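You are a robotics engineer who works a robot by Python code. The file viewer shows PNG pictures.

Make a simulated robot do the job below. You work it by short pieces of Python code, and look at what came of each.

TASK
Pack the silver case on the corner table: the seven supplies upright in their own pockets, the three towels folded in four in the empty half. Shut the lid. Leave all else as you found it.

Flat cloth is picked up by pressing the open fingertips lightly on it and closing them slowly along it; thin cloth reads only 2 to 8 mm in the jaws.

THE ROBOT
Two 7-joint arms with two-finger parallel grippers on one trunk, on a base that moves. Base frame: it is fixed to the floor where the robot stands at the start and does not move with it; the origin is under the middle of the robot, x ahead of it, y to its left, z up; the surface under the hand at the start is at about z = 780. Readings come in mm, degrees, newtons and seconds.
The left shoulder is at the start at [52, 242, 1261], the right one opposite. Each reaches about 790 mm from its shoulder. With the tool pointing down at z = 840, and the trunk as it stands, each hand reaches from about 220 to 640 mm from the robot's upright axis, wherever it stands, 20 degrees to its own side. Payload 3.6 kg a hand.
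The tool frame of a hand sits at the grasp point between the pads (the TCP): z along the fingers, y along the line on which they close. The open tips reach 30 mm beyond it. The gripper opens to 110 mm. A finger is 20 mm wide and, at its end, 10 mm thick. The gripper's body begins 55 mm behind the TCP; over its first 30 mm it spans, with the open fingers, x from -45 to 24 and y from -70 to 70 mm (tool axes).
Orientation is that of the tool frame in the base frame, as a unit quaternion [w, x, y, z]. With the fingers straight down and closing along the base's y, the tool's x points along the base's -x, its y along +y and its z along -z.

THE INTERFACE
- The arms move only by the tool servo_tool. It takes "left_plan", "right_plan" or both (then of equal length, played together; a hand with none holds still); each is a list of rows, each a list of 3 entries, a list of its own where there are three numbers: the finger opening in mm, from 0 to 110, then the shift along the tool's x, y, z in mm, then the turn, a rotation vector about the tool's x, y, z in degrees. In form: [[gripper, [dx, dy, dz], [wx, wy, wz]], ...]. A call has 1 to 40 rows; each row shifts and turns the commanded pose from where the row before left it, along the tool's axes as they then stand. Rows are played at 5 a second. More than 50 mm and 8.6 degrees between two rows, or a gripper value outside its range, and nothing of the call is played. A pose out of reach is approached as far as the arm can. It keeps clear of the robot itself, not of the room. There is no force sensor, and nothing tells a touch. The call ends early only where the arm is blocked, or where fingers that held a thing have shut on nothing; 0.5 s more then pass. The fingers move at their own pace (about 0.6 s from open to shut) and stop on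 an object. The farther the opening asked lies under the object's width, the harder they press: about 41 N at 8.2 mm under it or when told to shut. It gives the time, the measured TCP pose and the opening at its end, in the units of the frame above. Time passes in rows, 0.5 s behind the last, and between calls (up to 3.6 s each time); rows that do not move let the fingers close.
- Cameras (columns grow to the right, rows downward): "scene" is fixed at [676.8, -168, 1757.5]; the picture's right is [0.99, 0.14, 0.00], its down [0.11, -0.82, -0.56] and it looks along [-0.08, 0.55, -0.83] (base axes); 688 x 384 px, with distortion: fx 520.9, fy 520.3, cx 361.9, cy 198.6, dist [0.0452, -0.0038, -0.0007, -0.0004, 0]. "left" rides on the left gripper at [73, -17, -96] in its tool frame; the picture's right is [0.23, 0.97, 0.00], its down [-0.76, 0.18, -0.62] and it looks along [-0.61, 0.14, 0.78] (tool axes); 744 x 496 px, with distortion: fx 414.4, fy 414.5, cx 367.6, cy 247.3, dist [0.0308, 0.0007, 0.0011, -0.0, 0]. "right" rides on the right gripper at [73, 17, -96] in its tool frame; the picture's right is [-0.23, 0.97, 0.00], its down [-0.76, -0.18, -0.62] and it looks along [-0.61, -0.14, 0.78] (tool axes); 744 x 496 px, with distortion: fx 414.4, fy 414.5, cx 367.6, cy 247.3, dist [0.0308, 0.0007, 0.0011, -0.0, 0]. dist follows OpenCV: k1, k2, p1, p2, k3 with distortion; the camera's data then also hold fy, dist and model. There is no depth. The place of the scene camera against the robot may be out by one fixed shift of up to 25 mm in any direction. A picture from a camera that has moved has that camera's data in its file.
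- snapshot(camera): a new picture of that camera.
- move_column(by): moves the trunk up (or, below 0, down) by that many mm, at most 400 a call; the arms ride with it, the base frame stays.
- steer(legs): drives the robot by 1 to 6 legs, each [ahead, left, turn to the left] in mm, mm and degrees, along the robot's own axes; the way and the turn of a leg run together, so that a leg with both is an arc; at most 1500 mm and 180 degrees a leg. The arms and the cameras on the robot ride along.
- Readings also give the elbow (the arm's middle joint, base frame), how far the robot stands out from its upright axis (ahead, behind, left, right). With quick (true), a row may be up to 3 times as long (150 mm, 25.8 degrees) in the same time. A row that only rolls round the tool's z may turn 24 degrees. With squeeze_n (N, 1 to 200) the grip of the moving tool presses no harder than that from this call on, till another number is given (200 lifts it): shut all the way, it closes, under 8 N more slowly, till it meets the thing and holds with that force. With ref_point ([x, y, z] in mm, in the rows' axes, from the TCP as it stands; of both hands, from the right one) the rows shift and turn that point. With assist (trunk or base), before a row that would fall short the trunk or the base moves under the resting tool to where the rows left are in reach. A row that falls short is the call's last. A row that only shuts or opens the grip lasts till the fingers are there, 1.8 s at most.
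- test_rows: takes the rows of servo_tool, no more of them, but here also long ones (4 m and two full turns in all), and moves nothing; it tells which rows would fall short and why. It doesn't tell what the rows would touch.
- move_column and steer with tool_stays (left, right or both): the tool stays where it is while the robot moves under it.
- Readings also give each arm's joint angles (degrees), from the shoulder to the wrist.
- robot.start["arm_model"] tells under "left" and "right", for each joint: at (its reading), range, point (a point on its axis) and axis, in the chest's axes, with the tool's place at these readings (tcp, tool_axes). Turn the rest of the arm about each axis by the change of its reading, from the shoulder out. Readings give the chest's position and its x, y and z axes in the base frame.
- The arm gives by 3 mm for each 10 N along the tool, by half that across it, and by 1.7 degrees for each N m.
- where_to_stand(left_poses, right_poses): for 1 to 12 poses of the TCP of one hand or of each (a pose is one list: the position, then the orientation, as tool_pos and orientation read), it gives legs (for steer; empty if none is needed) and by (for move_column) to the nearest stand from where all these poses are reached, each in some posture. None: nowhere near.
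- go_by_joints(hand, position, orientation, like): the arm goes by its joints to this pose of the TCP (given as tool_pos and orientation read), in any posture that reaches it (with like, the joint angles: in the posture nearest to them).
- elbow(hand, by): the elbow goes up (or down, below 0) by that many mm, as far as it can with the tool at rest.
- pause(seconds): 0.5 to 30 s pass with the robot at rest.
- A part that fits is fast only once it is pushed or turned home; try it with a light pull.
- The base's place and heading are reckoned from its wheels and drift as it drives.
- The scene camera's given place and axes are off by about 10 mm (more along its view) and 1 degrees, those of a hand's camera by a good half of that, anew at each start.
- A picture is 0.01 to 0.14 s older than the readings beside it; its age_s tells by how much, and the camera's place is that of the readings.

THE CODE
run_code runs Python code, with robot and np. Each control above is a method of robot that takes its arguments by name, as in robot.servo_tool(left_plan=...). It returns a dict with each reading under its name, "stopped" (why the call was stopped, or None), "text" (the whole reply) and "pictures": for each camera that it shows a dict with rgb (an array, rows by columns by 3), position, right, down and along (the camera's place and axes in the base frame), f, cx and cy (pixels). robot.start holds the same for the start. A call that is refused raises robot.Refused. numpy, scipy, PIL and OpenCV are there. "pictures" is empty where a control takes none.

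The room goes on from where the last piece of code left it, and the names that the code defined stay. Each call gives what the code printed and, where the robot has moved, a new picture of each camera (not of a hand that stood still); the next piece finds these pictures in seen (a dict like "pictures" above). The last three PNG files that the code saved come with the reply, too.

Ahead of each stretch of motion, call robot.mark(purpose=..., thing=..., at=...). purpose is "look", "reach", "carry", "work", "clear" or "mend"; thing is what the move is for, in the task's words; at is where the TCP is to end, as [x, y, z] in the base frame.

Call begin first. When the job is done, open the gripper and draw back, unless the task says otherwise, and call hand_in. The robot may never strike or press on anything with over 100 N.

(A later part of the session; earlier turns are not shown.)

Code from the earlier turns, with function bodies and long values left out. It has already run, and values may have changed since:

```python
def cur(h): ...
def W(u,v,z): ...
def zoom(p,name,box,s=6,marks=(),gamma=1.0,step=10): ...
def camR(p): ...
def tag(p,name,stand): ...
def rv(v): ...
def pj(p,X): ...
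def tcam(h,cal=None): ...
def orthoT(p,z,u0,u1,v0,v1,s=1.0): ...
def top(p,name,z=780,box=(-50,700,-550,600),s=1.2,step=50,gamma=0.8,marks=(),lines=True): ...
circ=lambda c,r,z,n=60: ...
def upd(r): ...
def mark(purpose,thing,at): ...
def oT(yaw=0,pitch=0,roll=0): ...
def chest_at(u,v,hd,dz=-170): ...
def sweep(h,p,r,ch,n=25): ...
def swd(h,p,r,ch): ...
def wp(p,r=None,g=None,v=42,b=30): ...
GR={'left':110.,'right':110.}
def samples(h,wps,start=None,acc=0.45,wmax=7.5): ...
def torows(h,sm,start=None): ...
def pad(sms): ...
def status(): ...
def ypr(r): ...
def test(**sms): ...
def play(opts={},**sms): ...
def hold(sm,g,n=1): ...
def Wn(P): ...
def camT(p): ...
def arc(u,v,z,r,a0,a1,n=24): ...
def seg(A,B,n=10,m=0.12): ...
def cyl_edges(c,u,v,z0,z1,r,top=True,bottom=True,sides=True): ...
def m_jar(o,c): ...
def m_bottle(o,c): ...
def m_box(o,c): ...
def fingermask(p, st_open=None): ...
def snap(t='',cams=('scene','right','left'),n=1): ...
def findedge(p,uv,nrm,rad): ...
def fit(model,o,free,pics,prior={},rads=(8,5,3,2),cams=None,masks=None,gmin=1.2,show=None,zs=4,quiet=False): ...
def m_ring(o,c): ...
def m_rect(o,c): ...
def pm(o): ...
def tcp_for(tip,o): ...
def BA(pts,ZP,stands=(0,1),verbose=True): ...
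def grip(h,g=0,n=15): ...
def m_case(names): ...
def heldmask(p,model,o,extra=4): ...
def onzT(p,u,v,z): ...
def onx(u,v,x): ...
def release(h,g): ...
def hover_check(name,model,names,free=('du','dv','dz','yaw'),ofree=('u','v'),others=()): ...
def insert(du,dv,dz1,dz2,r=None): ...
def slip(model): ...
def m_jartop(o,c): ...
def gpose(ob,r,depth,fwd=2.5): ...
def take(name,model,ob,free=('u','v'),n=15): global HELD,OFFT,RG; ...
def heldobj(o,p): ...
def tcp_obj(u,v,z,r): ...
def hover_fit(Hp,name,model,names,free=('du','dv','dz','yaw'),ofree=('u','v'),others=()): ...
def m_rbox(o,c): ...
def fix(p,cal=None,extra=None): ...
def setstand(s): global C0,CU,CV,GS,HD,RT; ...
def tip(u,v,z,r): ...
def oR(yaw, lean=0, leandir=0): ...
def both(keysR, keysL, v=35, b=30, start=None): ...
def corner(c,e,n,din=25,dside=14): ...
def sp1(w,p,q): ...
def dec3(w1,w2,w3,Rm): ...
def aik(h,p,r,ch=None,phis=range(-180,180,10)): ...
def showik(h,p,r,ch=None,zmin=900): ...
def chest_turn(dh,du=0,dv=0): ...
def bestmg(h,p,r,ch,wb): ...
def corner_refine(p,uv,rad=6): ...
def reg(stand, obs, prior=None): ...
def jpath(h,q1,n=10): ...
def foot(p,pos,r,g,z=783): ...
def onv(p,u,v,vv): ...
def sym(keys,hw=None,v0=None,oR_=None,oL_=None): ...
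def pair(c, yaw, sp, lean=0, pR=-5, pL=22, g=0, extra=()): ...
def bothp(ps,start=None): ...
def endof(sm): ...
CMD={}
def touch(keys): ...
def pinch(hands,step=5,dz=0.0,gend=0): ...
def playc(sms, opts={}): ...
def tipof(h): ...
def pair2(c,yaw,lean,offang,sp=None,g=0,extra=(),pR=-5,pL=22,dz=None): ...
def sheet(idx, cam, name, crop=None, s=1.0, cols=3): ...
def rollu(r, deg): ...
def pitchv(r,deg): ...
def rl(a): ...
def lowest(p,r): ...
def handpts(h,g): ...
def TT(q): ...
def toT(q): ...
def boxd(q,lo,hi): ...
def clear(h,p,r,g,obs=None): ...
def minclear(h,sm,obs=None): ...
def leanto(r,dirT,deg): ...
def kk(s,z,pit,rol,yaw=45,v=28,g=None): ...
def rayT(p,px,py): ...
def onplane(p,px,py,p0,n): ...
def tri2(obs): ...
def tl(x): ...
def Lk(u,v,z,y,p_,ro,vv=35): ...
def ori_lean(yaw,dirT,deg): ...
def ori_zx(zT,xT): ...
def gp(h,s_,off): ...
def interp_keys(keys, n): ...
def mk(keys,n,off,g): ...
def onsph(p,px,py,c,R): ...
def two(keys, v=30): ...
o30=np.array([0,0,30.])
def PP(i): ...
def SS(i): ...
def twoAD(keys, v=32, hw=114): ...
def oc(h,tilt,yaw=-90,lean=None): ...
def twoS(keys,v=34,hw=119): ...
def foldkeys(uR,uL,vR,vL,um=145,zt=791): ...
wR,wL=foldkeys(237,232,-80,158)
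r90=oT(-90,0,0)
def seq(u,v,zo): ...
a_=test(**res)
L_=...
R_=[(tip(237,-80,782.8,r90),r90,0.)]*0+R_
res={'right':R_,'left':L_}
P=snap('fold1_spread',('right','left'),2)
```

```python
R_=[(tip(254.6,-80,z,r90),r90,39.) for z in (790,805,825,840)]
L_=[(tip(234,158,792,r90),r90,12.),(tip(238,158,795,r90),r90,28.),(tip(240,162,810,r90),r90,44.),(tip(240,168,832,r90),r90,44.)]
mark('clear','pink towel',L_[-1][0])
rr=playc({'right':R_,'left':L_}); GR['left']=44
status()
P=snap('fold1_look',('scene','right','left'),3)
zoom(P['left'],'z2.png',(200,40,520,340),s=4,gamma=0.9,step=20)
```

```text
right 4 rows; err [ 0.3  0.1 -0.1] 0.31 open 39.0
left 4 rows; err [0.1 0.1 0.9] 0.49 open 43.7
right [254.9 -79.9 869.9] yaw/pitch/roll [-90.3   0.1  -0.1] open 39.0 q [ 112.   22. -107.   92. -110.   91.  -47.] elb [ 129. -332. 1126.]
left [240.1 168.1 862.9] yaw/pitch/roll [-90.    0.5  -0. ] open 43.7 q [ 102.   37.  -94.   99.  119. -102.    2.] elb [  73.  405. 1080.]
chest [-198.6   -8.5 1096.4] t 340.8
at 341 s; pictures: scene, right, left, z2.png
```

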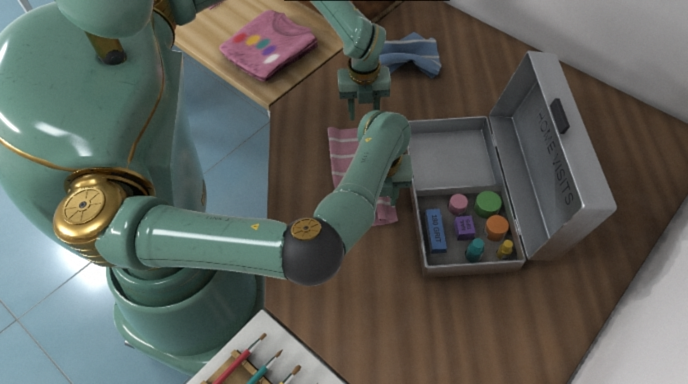

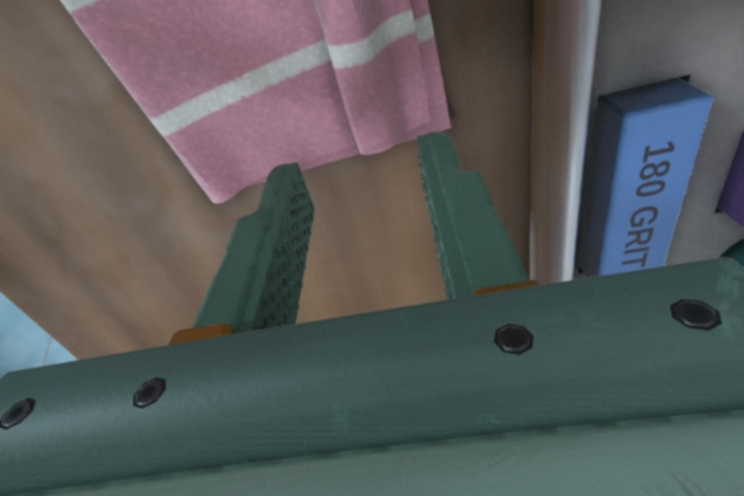

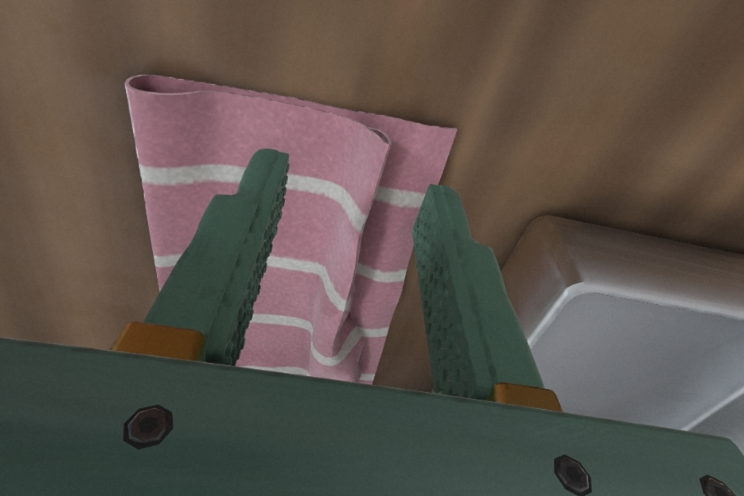

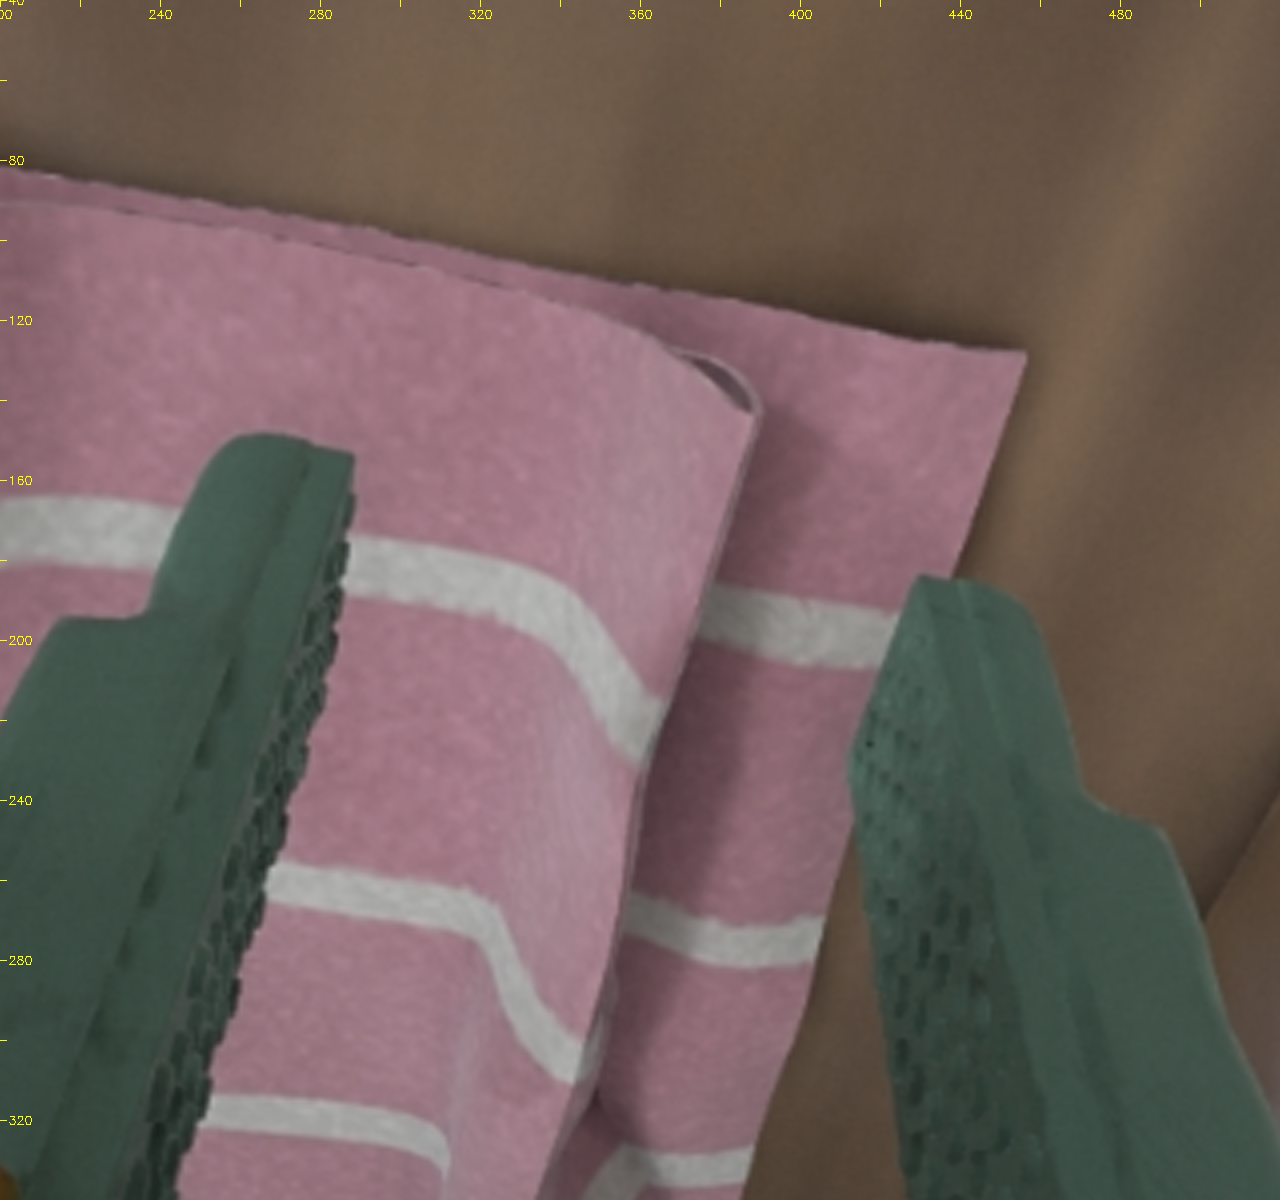

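```python
top(P['right'],'z1.png',z=784,box=(125,305,-130,-20),s=6,step=10)
top(P['left'],'z2.png',z=784,box=(125,305,60,200),s=5,step=10)
```

```text
at 341 s; pictures: z1.png, z2.png
```

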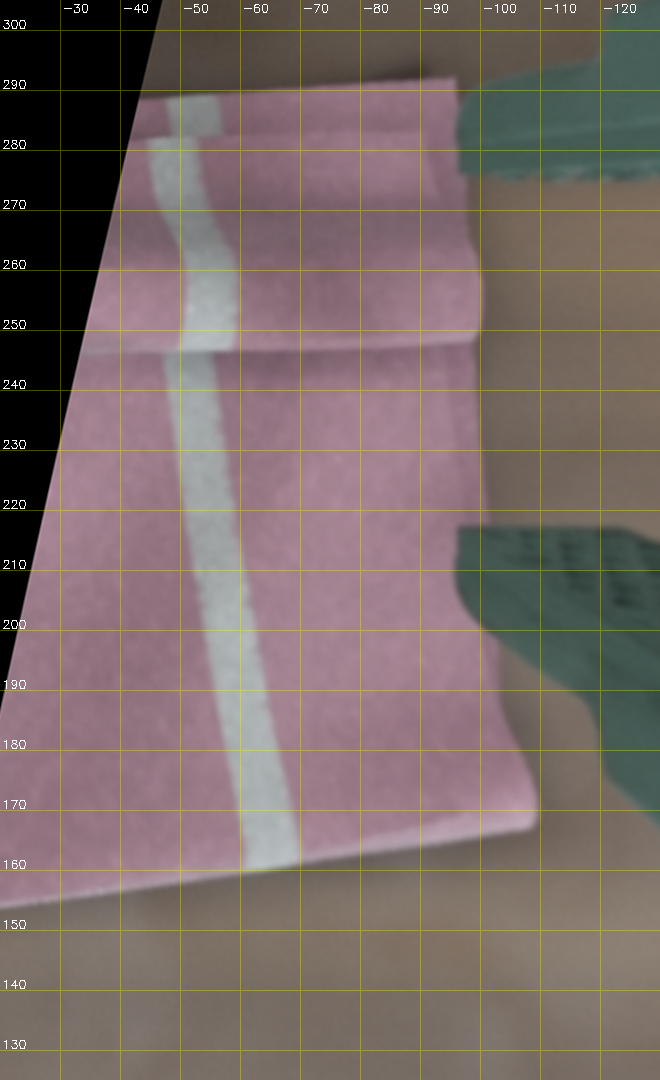

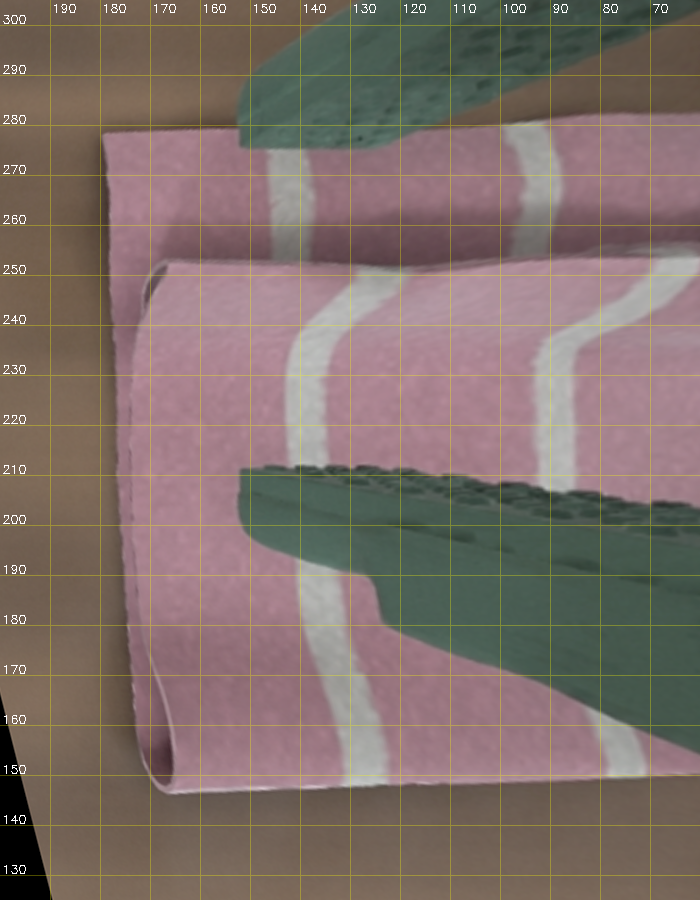

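```python
from scipy.spatial import cKDTree
def hh(smR,smL):
    out=[]
    for i in range(max(len(smR),len(smL))):
        a=smR[min(i,len(smR)-1)]; b=smL[min(i,len(smL)-1)]
        A=a[0]+a[1].apply(handpts('right',a[2])); B=b[0]+b[1].apply(handpts('left',b[2]))
        out.append(round(cKDTree(A).query(B)[0].min()))
    return out
def o2(h,yaw0=3,lean=11,roll=4.5):
    r=oT(yaw0-180 if h=='right' else yaw0,lean,0)
    d=np.array([np.sin(np.radians(yaw0)),-np.cos(np.radians(yaw0)),0])
    return leanto(r,d,roll)
rR2,rL2=o2('right'),o2('left')
smR=samples('right',[wp(tip(272,-84,838,o2('right',3,6)),o2('right',3,6),31,v=10),wp(tip(270,-84,815,rR2),rR2,31,v=10)],wmax=8.2)
smL=samples('left',[wp(tip(165,20,858,oT(-30,12,0)),oT(-30,12,0),34,v=24),wp(tip(160,-80,835,rL2),rL2,31,v=24),wp(tip(180,-89,815,rL2),rL2,31,v=15)],wmax=8.2)
print(len(smR),len(smL),hh(smR,smL))
n=max(len(smR),len(smL)); pad=lambda s_,n:s_+[s_[-1]]*(n-len(s_))
a_=test(right=pad(smR,n),left=pad(smL,n)); print(minclear('right',smR))
```

```text
15 16 [102, 94, 87, 89, 74, 64, 57, 43, 34, 28, 30, 36, 45, 49, 41, 34]
Traceback (most recent call last):
  File "code178", line 18, in <module>
    a_=test(right=pad(smR,n),left=pad(smL,n)); print(minclear('right',smR))
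  File "code19", line 40, in test
    sms=pad(sms);n=len(next(iter(sms.values())));k=int(np.ceil(n/40))
TypeError: <lambda>() missing 1 required positional argument: 'n'
at 341 s; pictures: none, as the robot has not moved
```

```python
def pad(sms):
    n=max(len(v) for v in sms.values())
    return {h:list(v)+[v[-1]]*(n-len(v)) for h,v in sms.items()}
a_=test(right=smR,left=smL); print(minclear('right',smR))
```

```text
16 rows; test: every row is in reach
{'front': (39, 5), 'left': (175, 14), 'back': (149, 14), 'div': (48, 14), 'sup': (44, 6), 'tall': (66, 14), 'lid': (152, 14), 'table': (30, 14)}
at 341 s; pictures: scene
```

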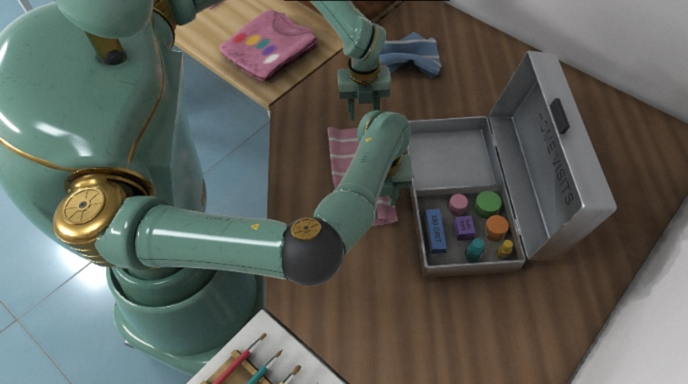

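```python
def pairkeys(keys,sp=90,lean=11,dzl=0.7):
    wR=[];wL=[]
    for k in keys:
        u,v,z,th,tilt=k[:5]; vv=k[5] if len(k)>5 else 34; bl=k[6] if len(k)>6 else 30
        d=np.array([np.cos(np.radians(th)),np.sin(np.radians(th))])*sp/2
        rR=leanto(oT(th-180,lean,0),[-1,0,0],tilt); rL=leanto(oT(th,lean,0),[-1,0,0],tilt)
        wR.append(((u+d[0],v+d[1],z),rR,0,vv,bl)); wL.append(((u-d[0],v-d[1],z+dzl),rL,0,vv,bl))
    return wR,wL
carry=[(225,-40,900,3,0),(232,30,1010,-20,5),(265,45,1075,-70,18),(348,50,1088,-90,28),(350,50,1040,-90,28)]
layk=[(385,50,1008,-90,30),(503,50,888,-90,43),(440,50,850,-90,28),(385,50,810,-90,14),(392,50,794,-90,12)]
res=both(*pairkeys(carry+layk),start=None)
full={'right':smR+both(*pairkeys(carry+layk),start={'right':smR[-1],'left':smL[-1]})['right'],'left':smL+both(*pairkeys(carry+layk),start={'right':smR[-1],'left':smL[-1]})['left']} if True else None
nxt=both(*pairkeys(carry+layk),start={'right':smR[-1],'left':smL[-1]})
pp=pad({'right':smR,'left':smL}); full={h:pp[h]+nxt[h] for h in pp}
a_=test(**full); print(len(nxt['right']),min(hh(nxt['right'],nxt['left'])),minclear('right',nxt['right']),minclear('left',nxt['left']))
```

```text
48 rows; test: every row is in reach
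32 26 {'front': (28, 30), 'left': (117, 31), 'back': (56, 26), 'div': (27, 31), 'sup': (35, 31), 'tall': (67, 31), 'lid': (43, 25), 'table': (9, 31)} {'front': (29, 30), 'left': (26, 31), 'back': (57, 26), 'div': (120, 31), 'sup': (125, 31), 'tall': (201, 0), 'lid': (43, 25), 'table': (9, 31)}
at 341 s; pictures: scene
```

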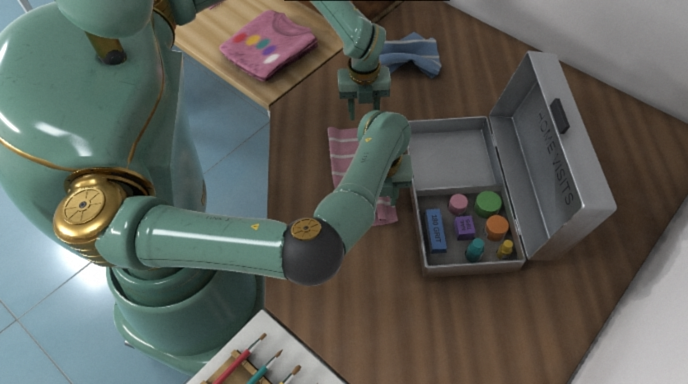

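```python
mark('reach','pink towel',smR[-1][0])
rr=play(right=smR,left=smL); GR['left']=GR['right']=31; status()
P=snap('pre_end',('scene','right','left'),3)
top(P['right'],'z1.png',z=784,box=(160,310,-130,-40),s=7,step=10)
top(P['left'],'z2.png',z=784,box=(140,290,-130,-40),s=7,step=10)
```

```text
right 16 rows; err [-0.6 -0.   0.3] 0.45 open 30.0
left 16 rows; err [-0.6  0.  -1.7] 0.36 open 31.6
right [275.3 -86.  844.7] yaw/pitch/roll [-177.    10.6   -4.4] open 30.0 q [ 103.   21. -100.   76. -108.  100.   22.] elb [ 133. -322. 1081.]
left [173.8 -91.6 842.7] yaw/pitch/roll [ 2.9 11.2  4.8] open 31.6 q [ 112.  -10. -110.   87.  115.  -89.  124.] elb [ 115.  163. 1127.]
chest [-198.6   -8.7 1096.4] t 344.2
at 344 s; pictures: scene, right, left, z1.png, z2.png
```

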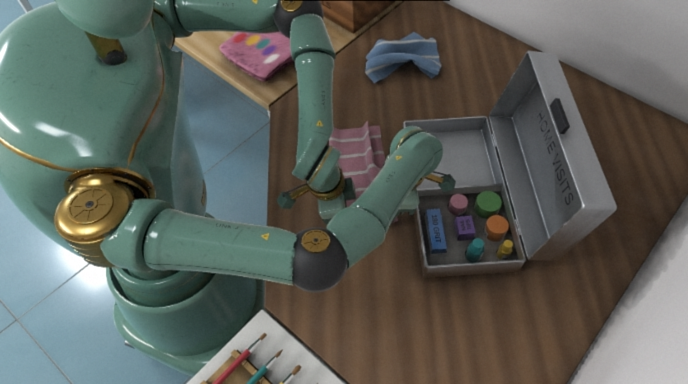

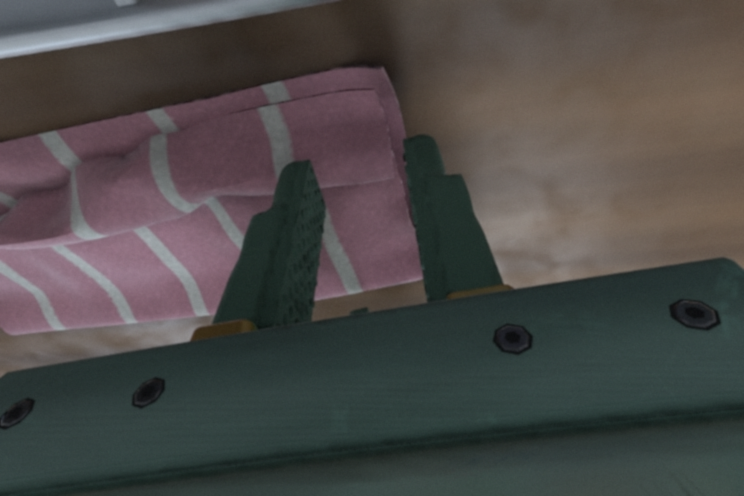

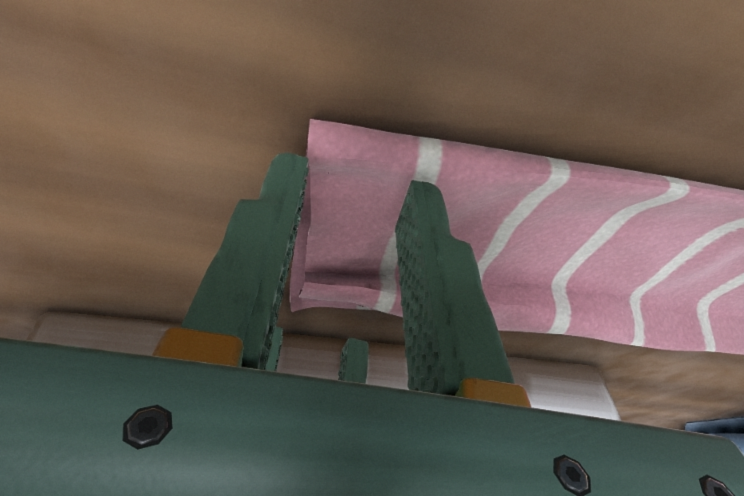

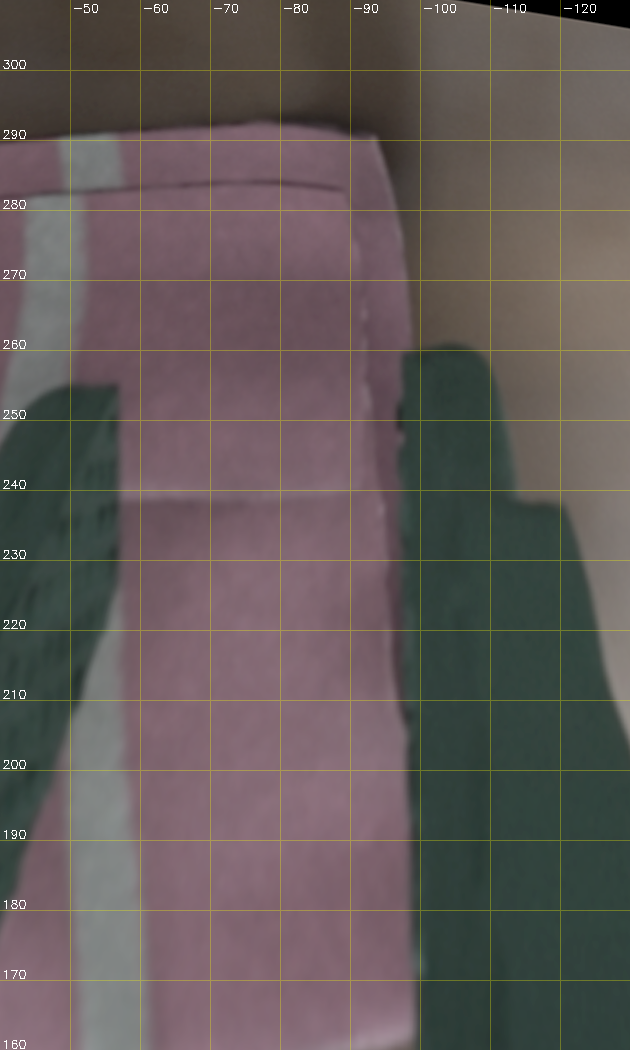

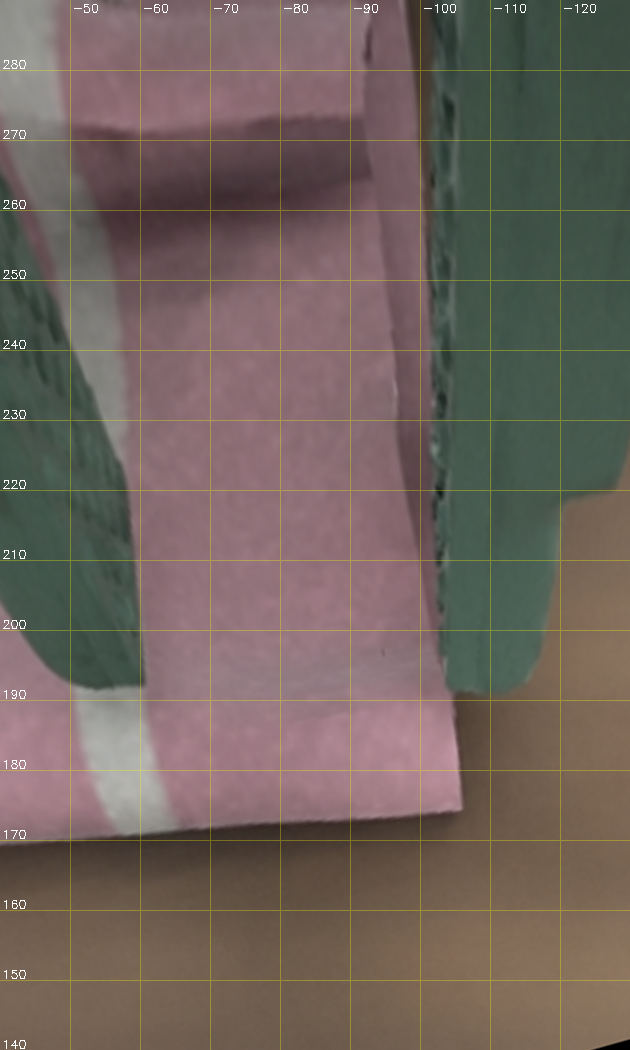

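```python
def endpinch(spec,yaw0=3,lean=11):
    # spec: h -> (u, v_outer_face, g0, zcmd)
    e=np.array([-np.sin(np.radians(yaw0)),np.cos(np.radians(yaw0))])
    down={};cl={}
    for h,(u,vo,g0,zc) in spec.items():
        inner=np.array([u,vo])+g0*e
        def S1(g,z,ro,gc=None):
            r=o2(h,yaw0,lean,ro); c=inner-e*g/2
            return (tip(c[0],c[1],z,r),r,float(g if gc is None else gc))
        down[h]=[S1(g0,z,4.5) for z in (zc+20,zc+10,zc+4,zc+1,zc)]
        gs=list(np.linspace(g0,8,7)[1:])
        cl[h]=[S1(g,zc,min(8,np.degrees(2.9/(g+5)))) for g in gs]+[S1(5,zc+.5,7,0),S1(5,zc+.5,6,0)]
    return down,cl
down,cl=endpinch({'right':(268,-100,33,781.8),'left':(183,-107,31,783)})
mark('reach','pink towel',down['right'][-1][0])
rr=play(**down)
for h in down: CMD[h]=down[h][-1]
status()
P=snap('touch_end',('right','left'),1)
zoom(P['left'],'z2.png',(240,80,500,280),s=4,gamma=0.9,step=20)
zoom(P['right'],'z1.png',(240,60,500,260),s=4,gamma=0.8,step=20)
```

```text
right 5 rows; err [0.1 0.1 2.7] 0.11 open 33.1
left 5 rows; err [ 0.3 -0.6  3.3] 0.08 open 31.6
right [273.  -85.5 813.9] yaw/pitch/roll [-177.    10.9   -4.5] open 33.1 q [  99.   20. -100.   75. -109.   97.   22.] elb [ 132. -319. 1063.]
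left [176.9 -94.7 815.7] yaw/pitch/roll [ 3.  11.   4.4] open 31.6 q [ 109.  -11. -112.   84.  112.  -87.  122.] elb [ 115.  158. 1106.]
chest [-199.4   -8.4 1096.8] t 345.3
at 345 s; pictures: scene, right, left, z2.png, z1.png
```

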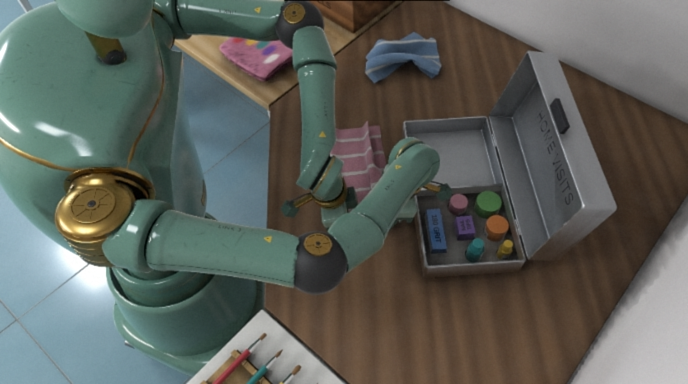

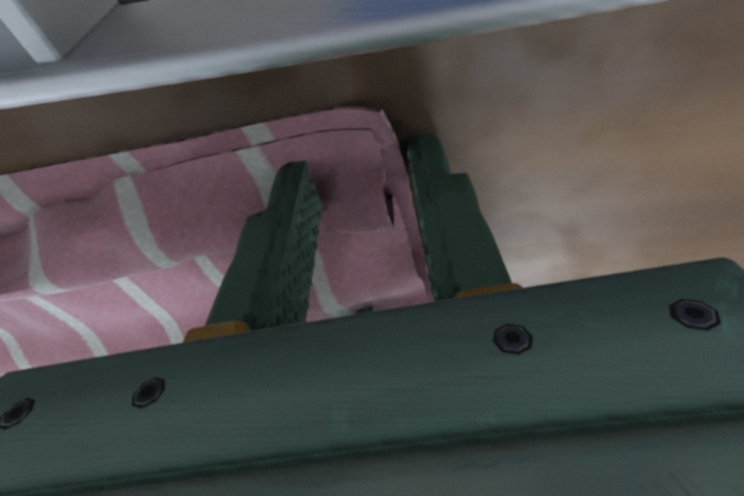

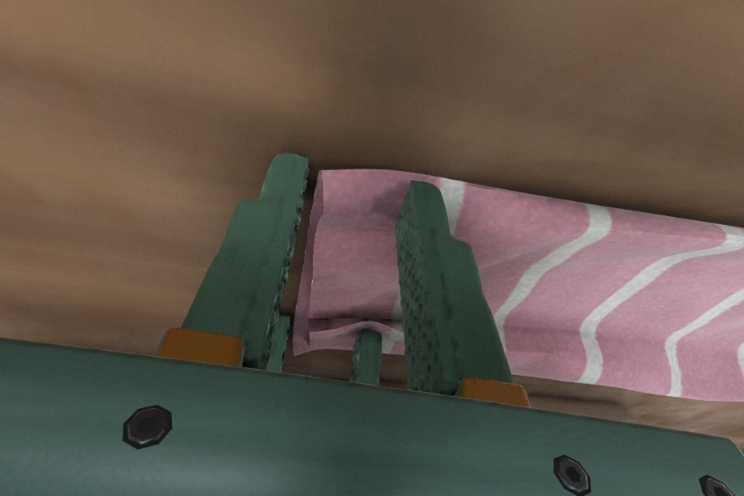

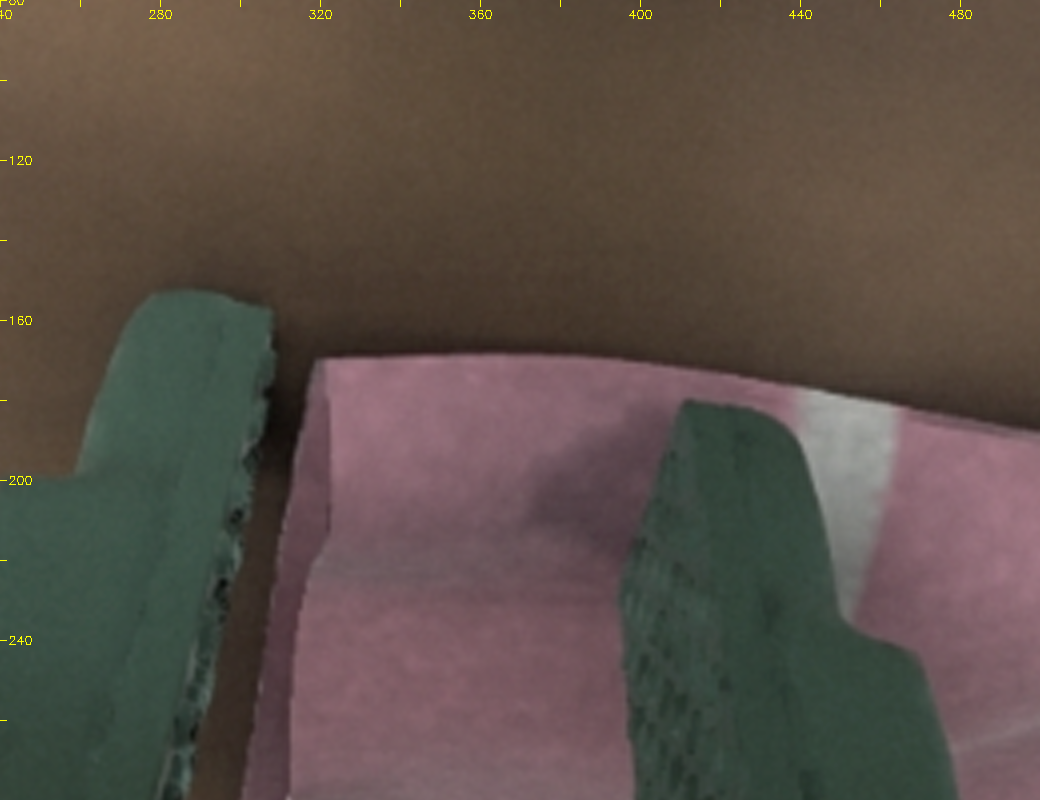

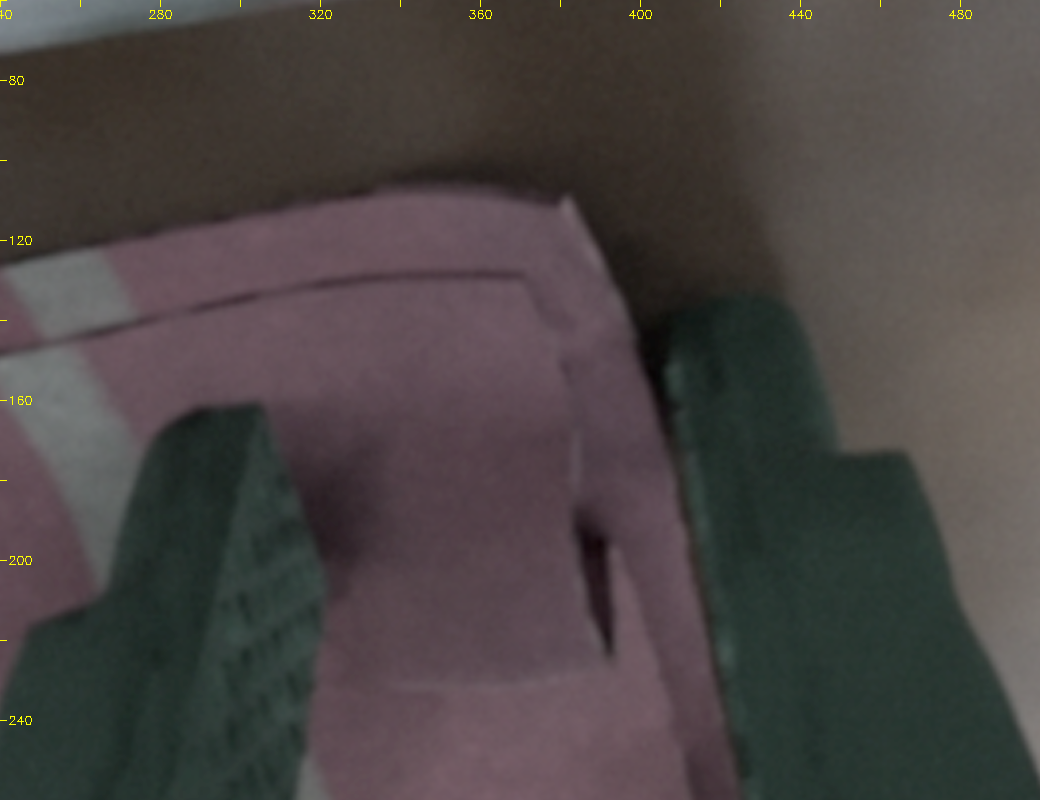

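```python
rr=playc(cl); GR['left']=GR['right']=0
for h in cl: CMD[h]=cl[h][-1]
status()
P=snap('pinch_end',('right','left'),2)
zoom(P['left'],'z2.png',(240,80,500,280),s=4,gamma=0.9,step=20)
zoom(P['right'],'z1.png',(240,60,500,260),s=4,gamma=0.7,step=20)
```

```text
right 8 rows; err [-0.8  0.   2.5] 0.42 open 2.3
left 8 rows; err [-1.  -0.6  4.9] 0.29 open 5.1
right [271.5 -72.3 814.1] yaw/pitch/roll [-176.6   10.9   -6. ] open 2.3 q [  99.   19.  -99.   74. -108.   96.   22.] elb [ 134. -312. 1059.]
left [175.  -82.5 817.7] yaw/pitch/roll [ 3.2 11.1  5.8] open 5.1 q [ 110.  -10. -112.   86.  113.  -88.  123.] elb [ 116.  164. 1111.]
chest [-200.    -8.3 1096.6] t 347.2
at 347 s; pictures: scene, right, left, z2.png, z1.png
```

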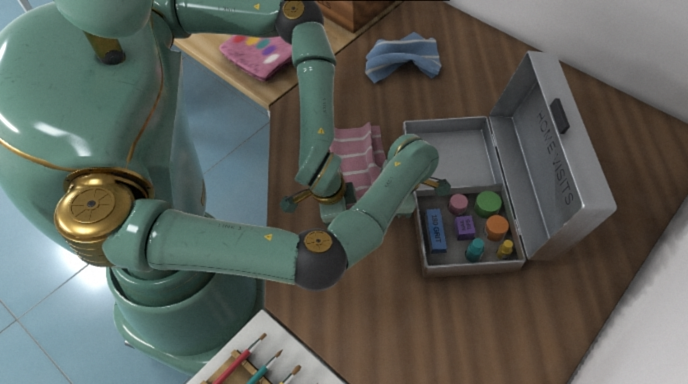

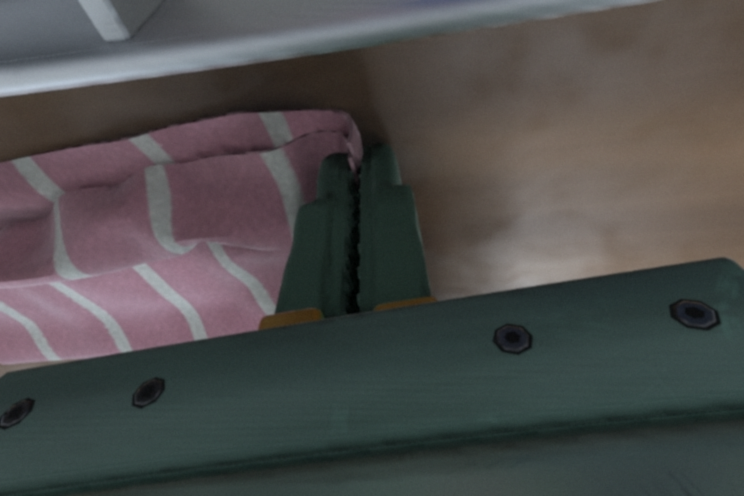

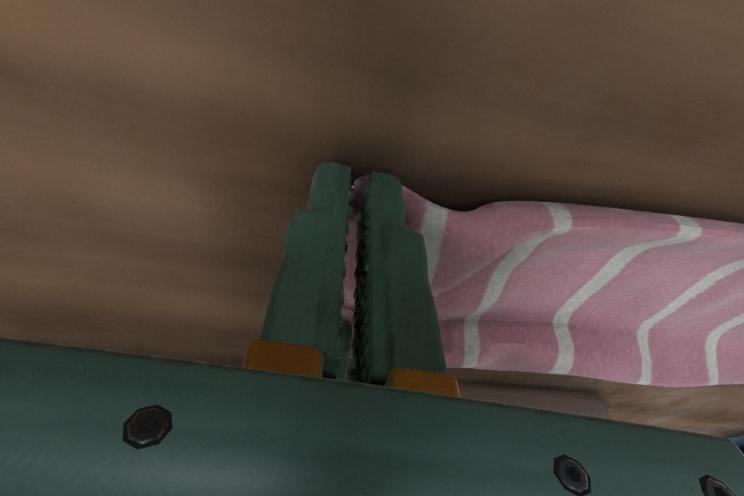

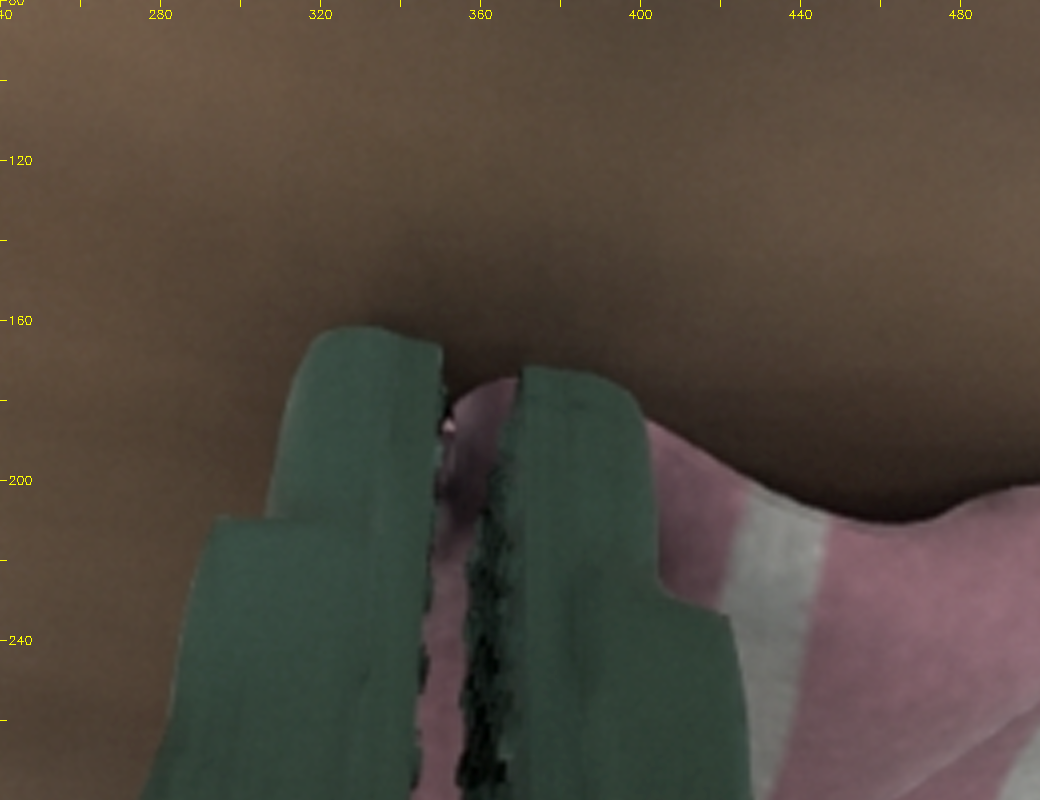

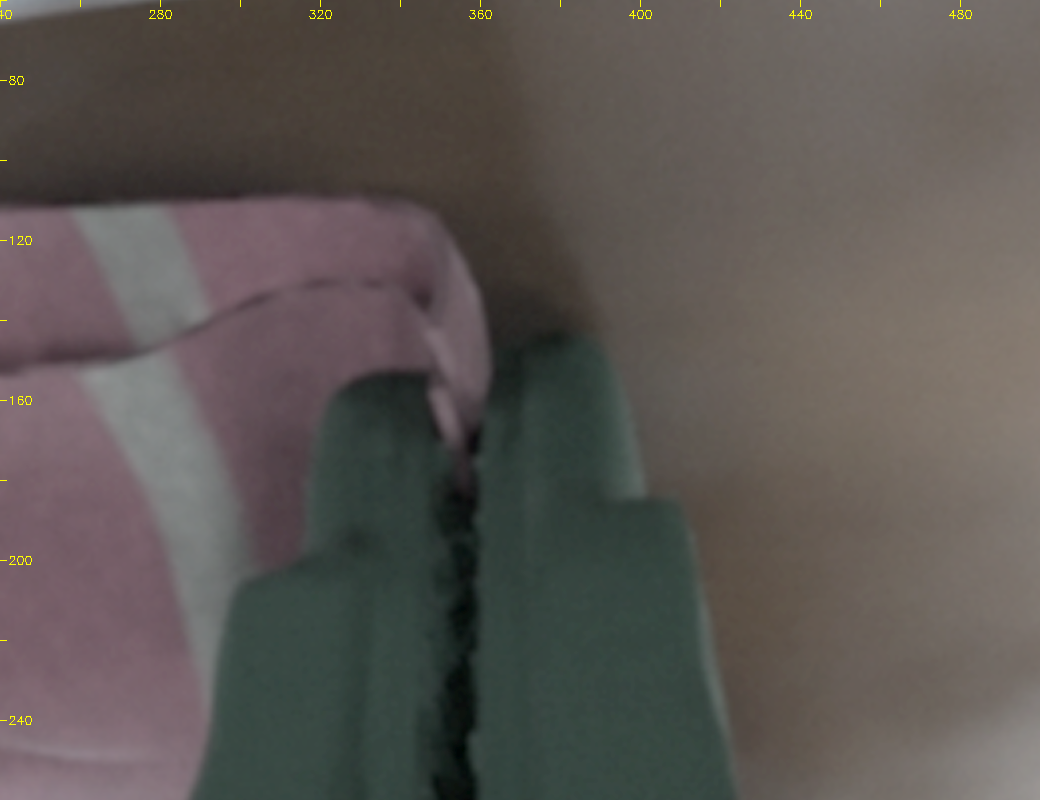

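```python
qR,qL=gp('',CMD['right'],o30),gp('',CMD['left'],o30); print(qR,qL,np.linalg.norm(qR-qL))
sp=85.5
res=both(*pairkeys([(224,-68,812,5,0,20),(222,-35,880,4,0,30)],sp=sp),start=CMD)
a_=test(**res); print(hh(res['right'],res['left']))
if 'every row' in a_['text']:
    mark('carry','pink towel',res['right'][-1][0])
    rr=playc(res); status()
    P=snap('lift_end',('scene','right','left'),1)
```

```text
[266.4 -69.5 782.3] [181.5 -78.5 783.5] 85.37919771144989
7 rows; test: every row is in reach
[30, 30, 30, 30, 30, 30, 30]
right 7 rows; err [-0.2  0.2  0.3] 0.47 open 2.3
left 7 rows; err [ 0.4 -0.6  0.7] 0.36 open 2.3
right [270.1 -31.4 909.7] yaw/pitch/roll [-175.9   11.5   -0. ] open 2.3 q [ 111.   10. -101.   69. -106.  110.   20.] elb [ 139. -263. 1124.]
left [174.1 -38.9 910.8] yaw/pitch/roll [ 4.2 11.  -0.3] open 2.3 q [ 121.    4. -106.  101.  119.  -88.  124.] elb [ 114.  237. 1175.]
chest [-198.8   -8.5 1096.5] t 349.0
at 349 s; pictures: scene, right, left
```

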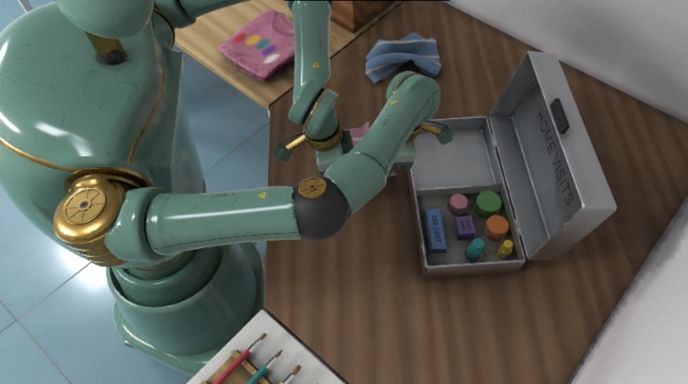

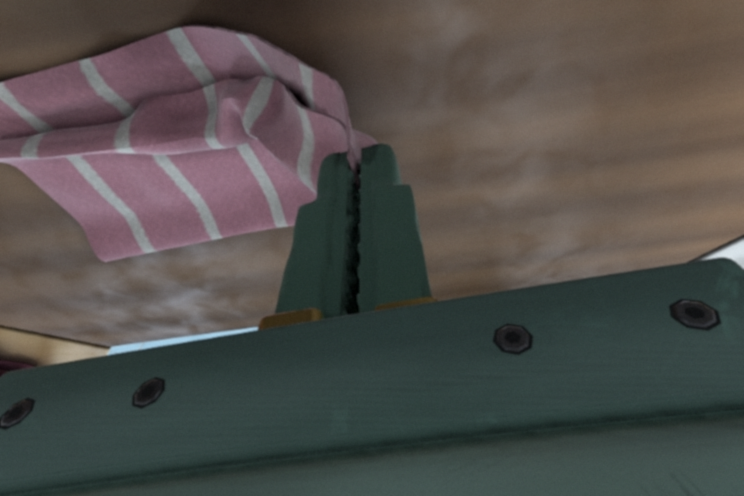

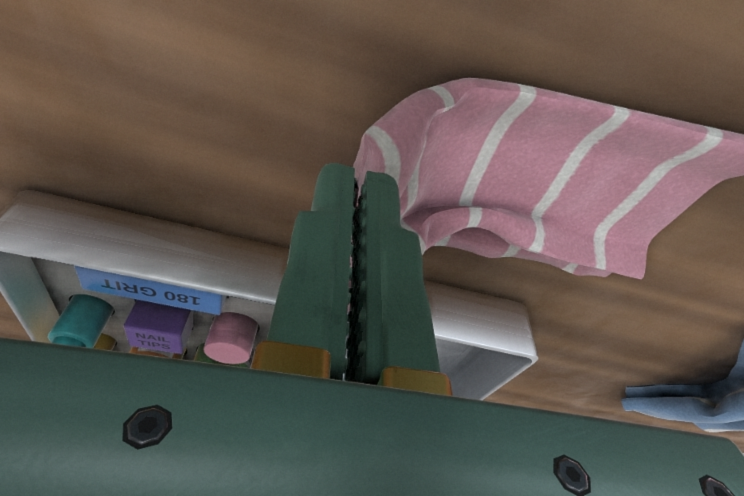

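```python
res=both(*pairkeys([(228,20,985,-5,3,40),(245,45,1070,-45,12,36),(272,50,1098,-90,22,30)],sp=sp))
a_=test(**res); print(min(hh(res['right'],res['left'])))
if 'every row' in a_['text']:
    mark('carry','pink towel',res['right'][-1][0])
    rr=play(**res); status()
    P=snap('strip_hang',('scene','right','left'),1)
    P=snap('strip_hang',('scene','right','left'),1)
    zoom(P['scene'],'z1.png',(340,60,440,210),s=7,gamma=0.7)
```

```text
18 rows; test: every row is in reach
23
right 18 rows; err [-0.6  1.1 -0.4] 0.57 open 2.3
left 18 rows; err [ 0.1 -0.6  0.5] 0.13 open 2.3
right [ 260.3    2.7 1124.9] yaw/pitch/roll [ 90.4  10.5 -22.3] open 2.3 q [ 125.   16.  -79.   89. -124.  110.  129.] elb [ 115. -298. 1209.]
left [ 261.1   97.9 1126.5] yaw/pitch/roll [-90.1  11.   21.9] open 2.3 q [ 118.   29.  -70.   96.  130. -118.   15.] elb [  82.  370. 1174.]
chest [-199.2   -8.4 1097.3] t 352.9
at 353 s; pictures: scene, right, left, z1.png
```

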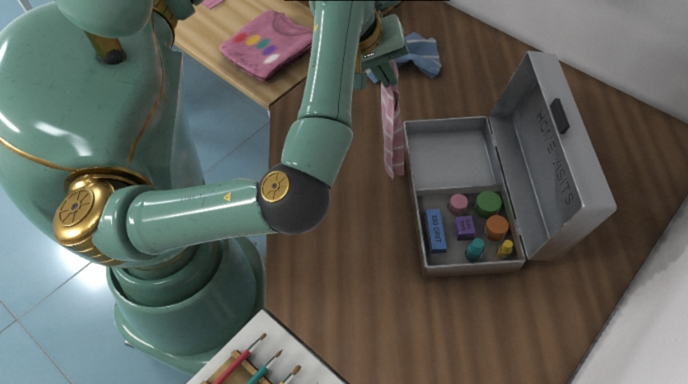

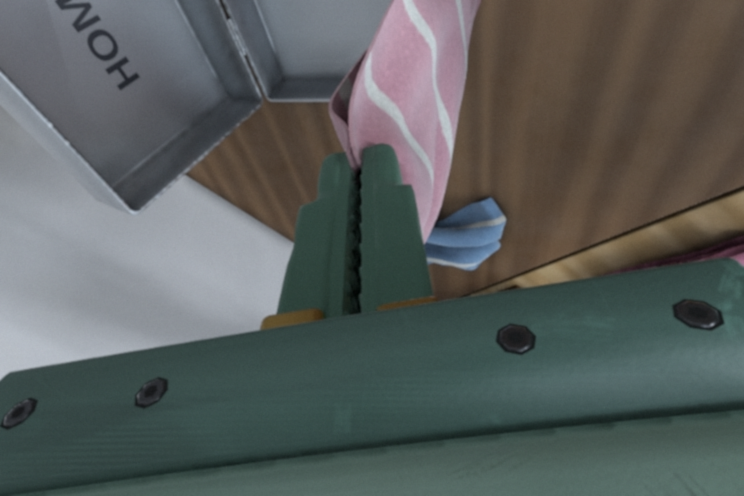

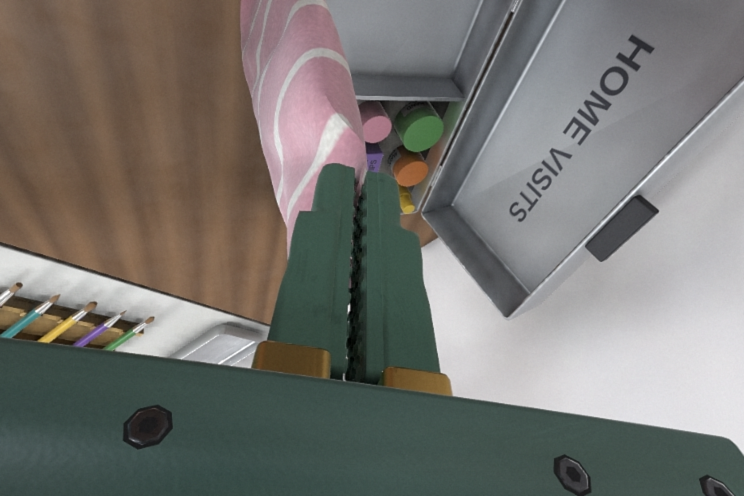

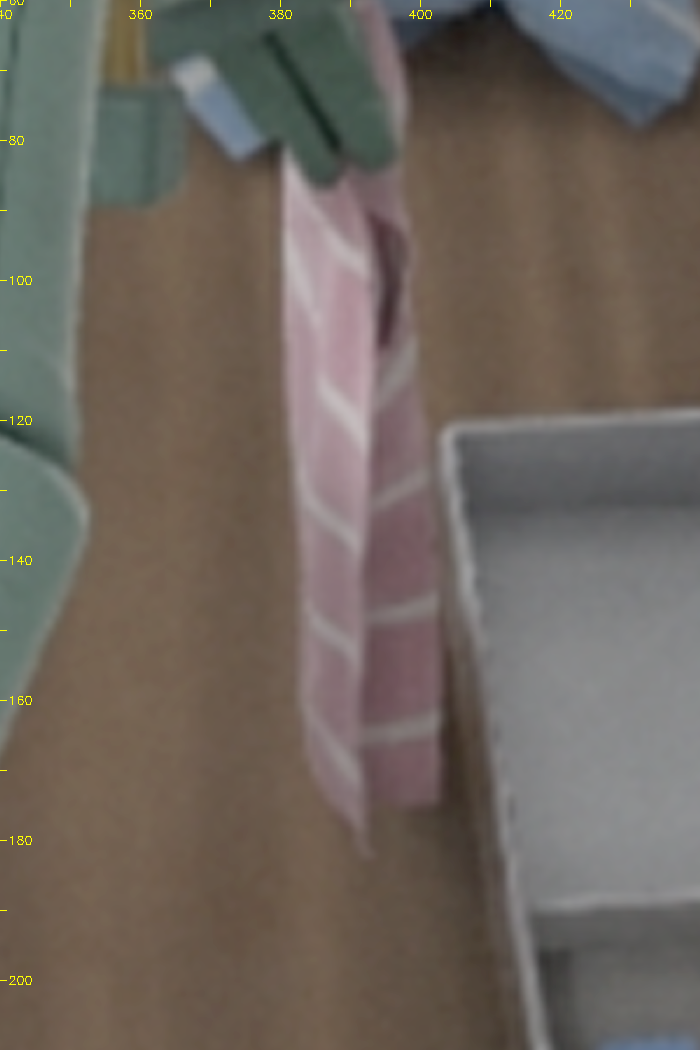

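```python
P=snap('strip_hang',('scene','right','left'),6)
zoom(P['scene'],'z1.png',(372,75,417,195),s=11,gamma=0.7)
zoom(P['right'],'z2.png',(300,0,500,200),s=5,gamma=0.7,step=20)
```

```text
at 353 s; pictures: z1.png, z2.png
```

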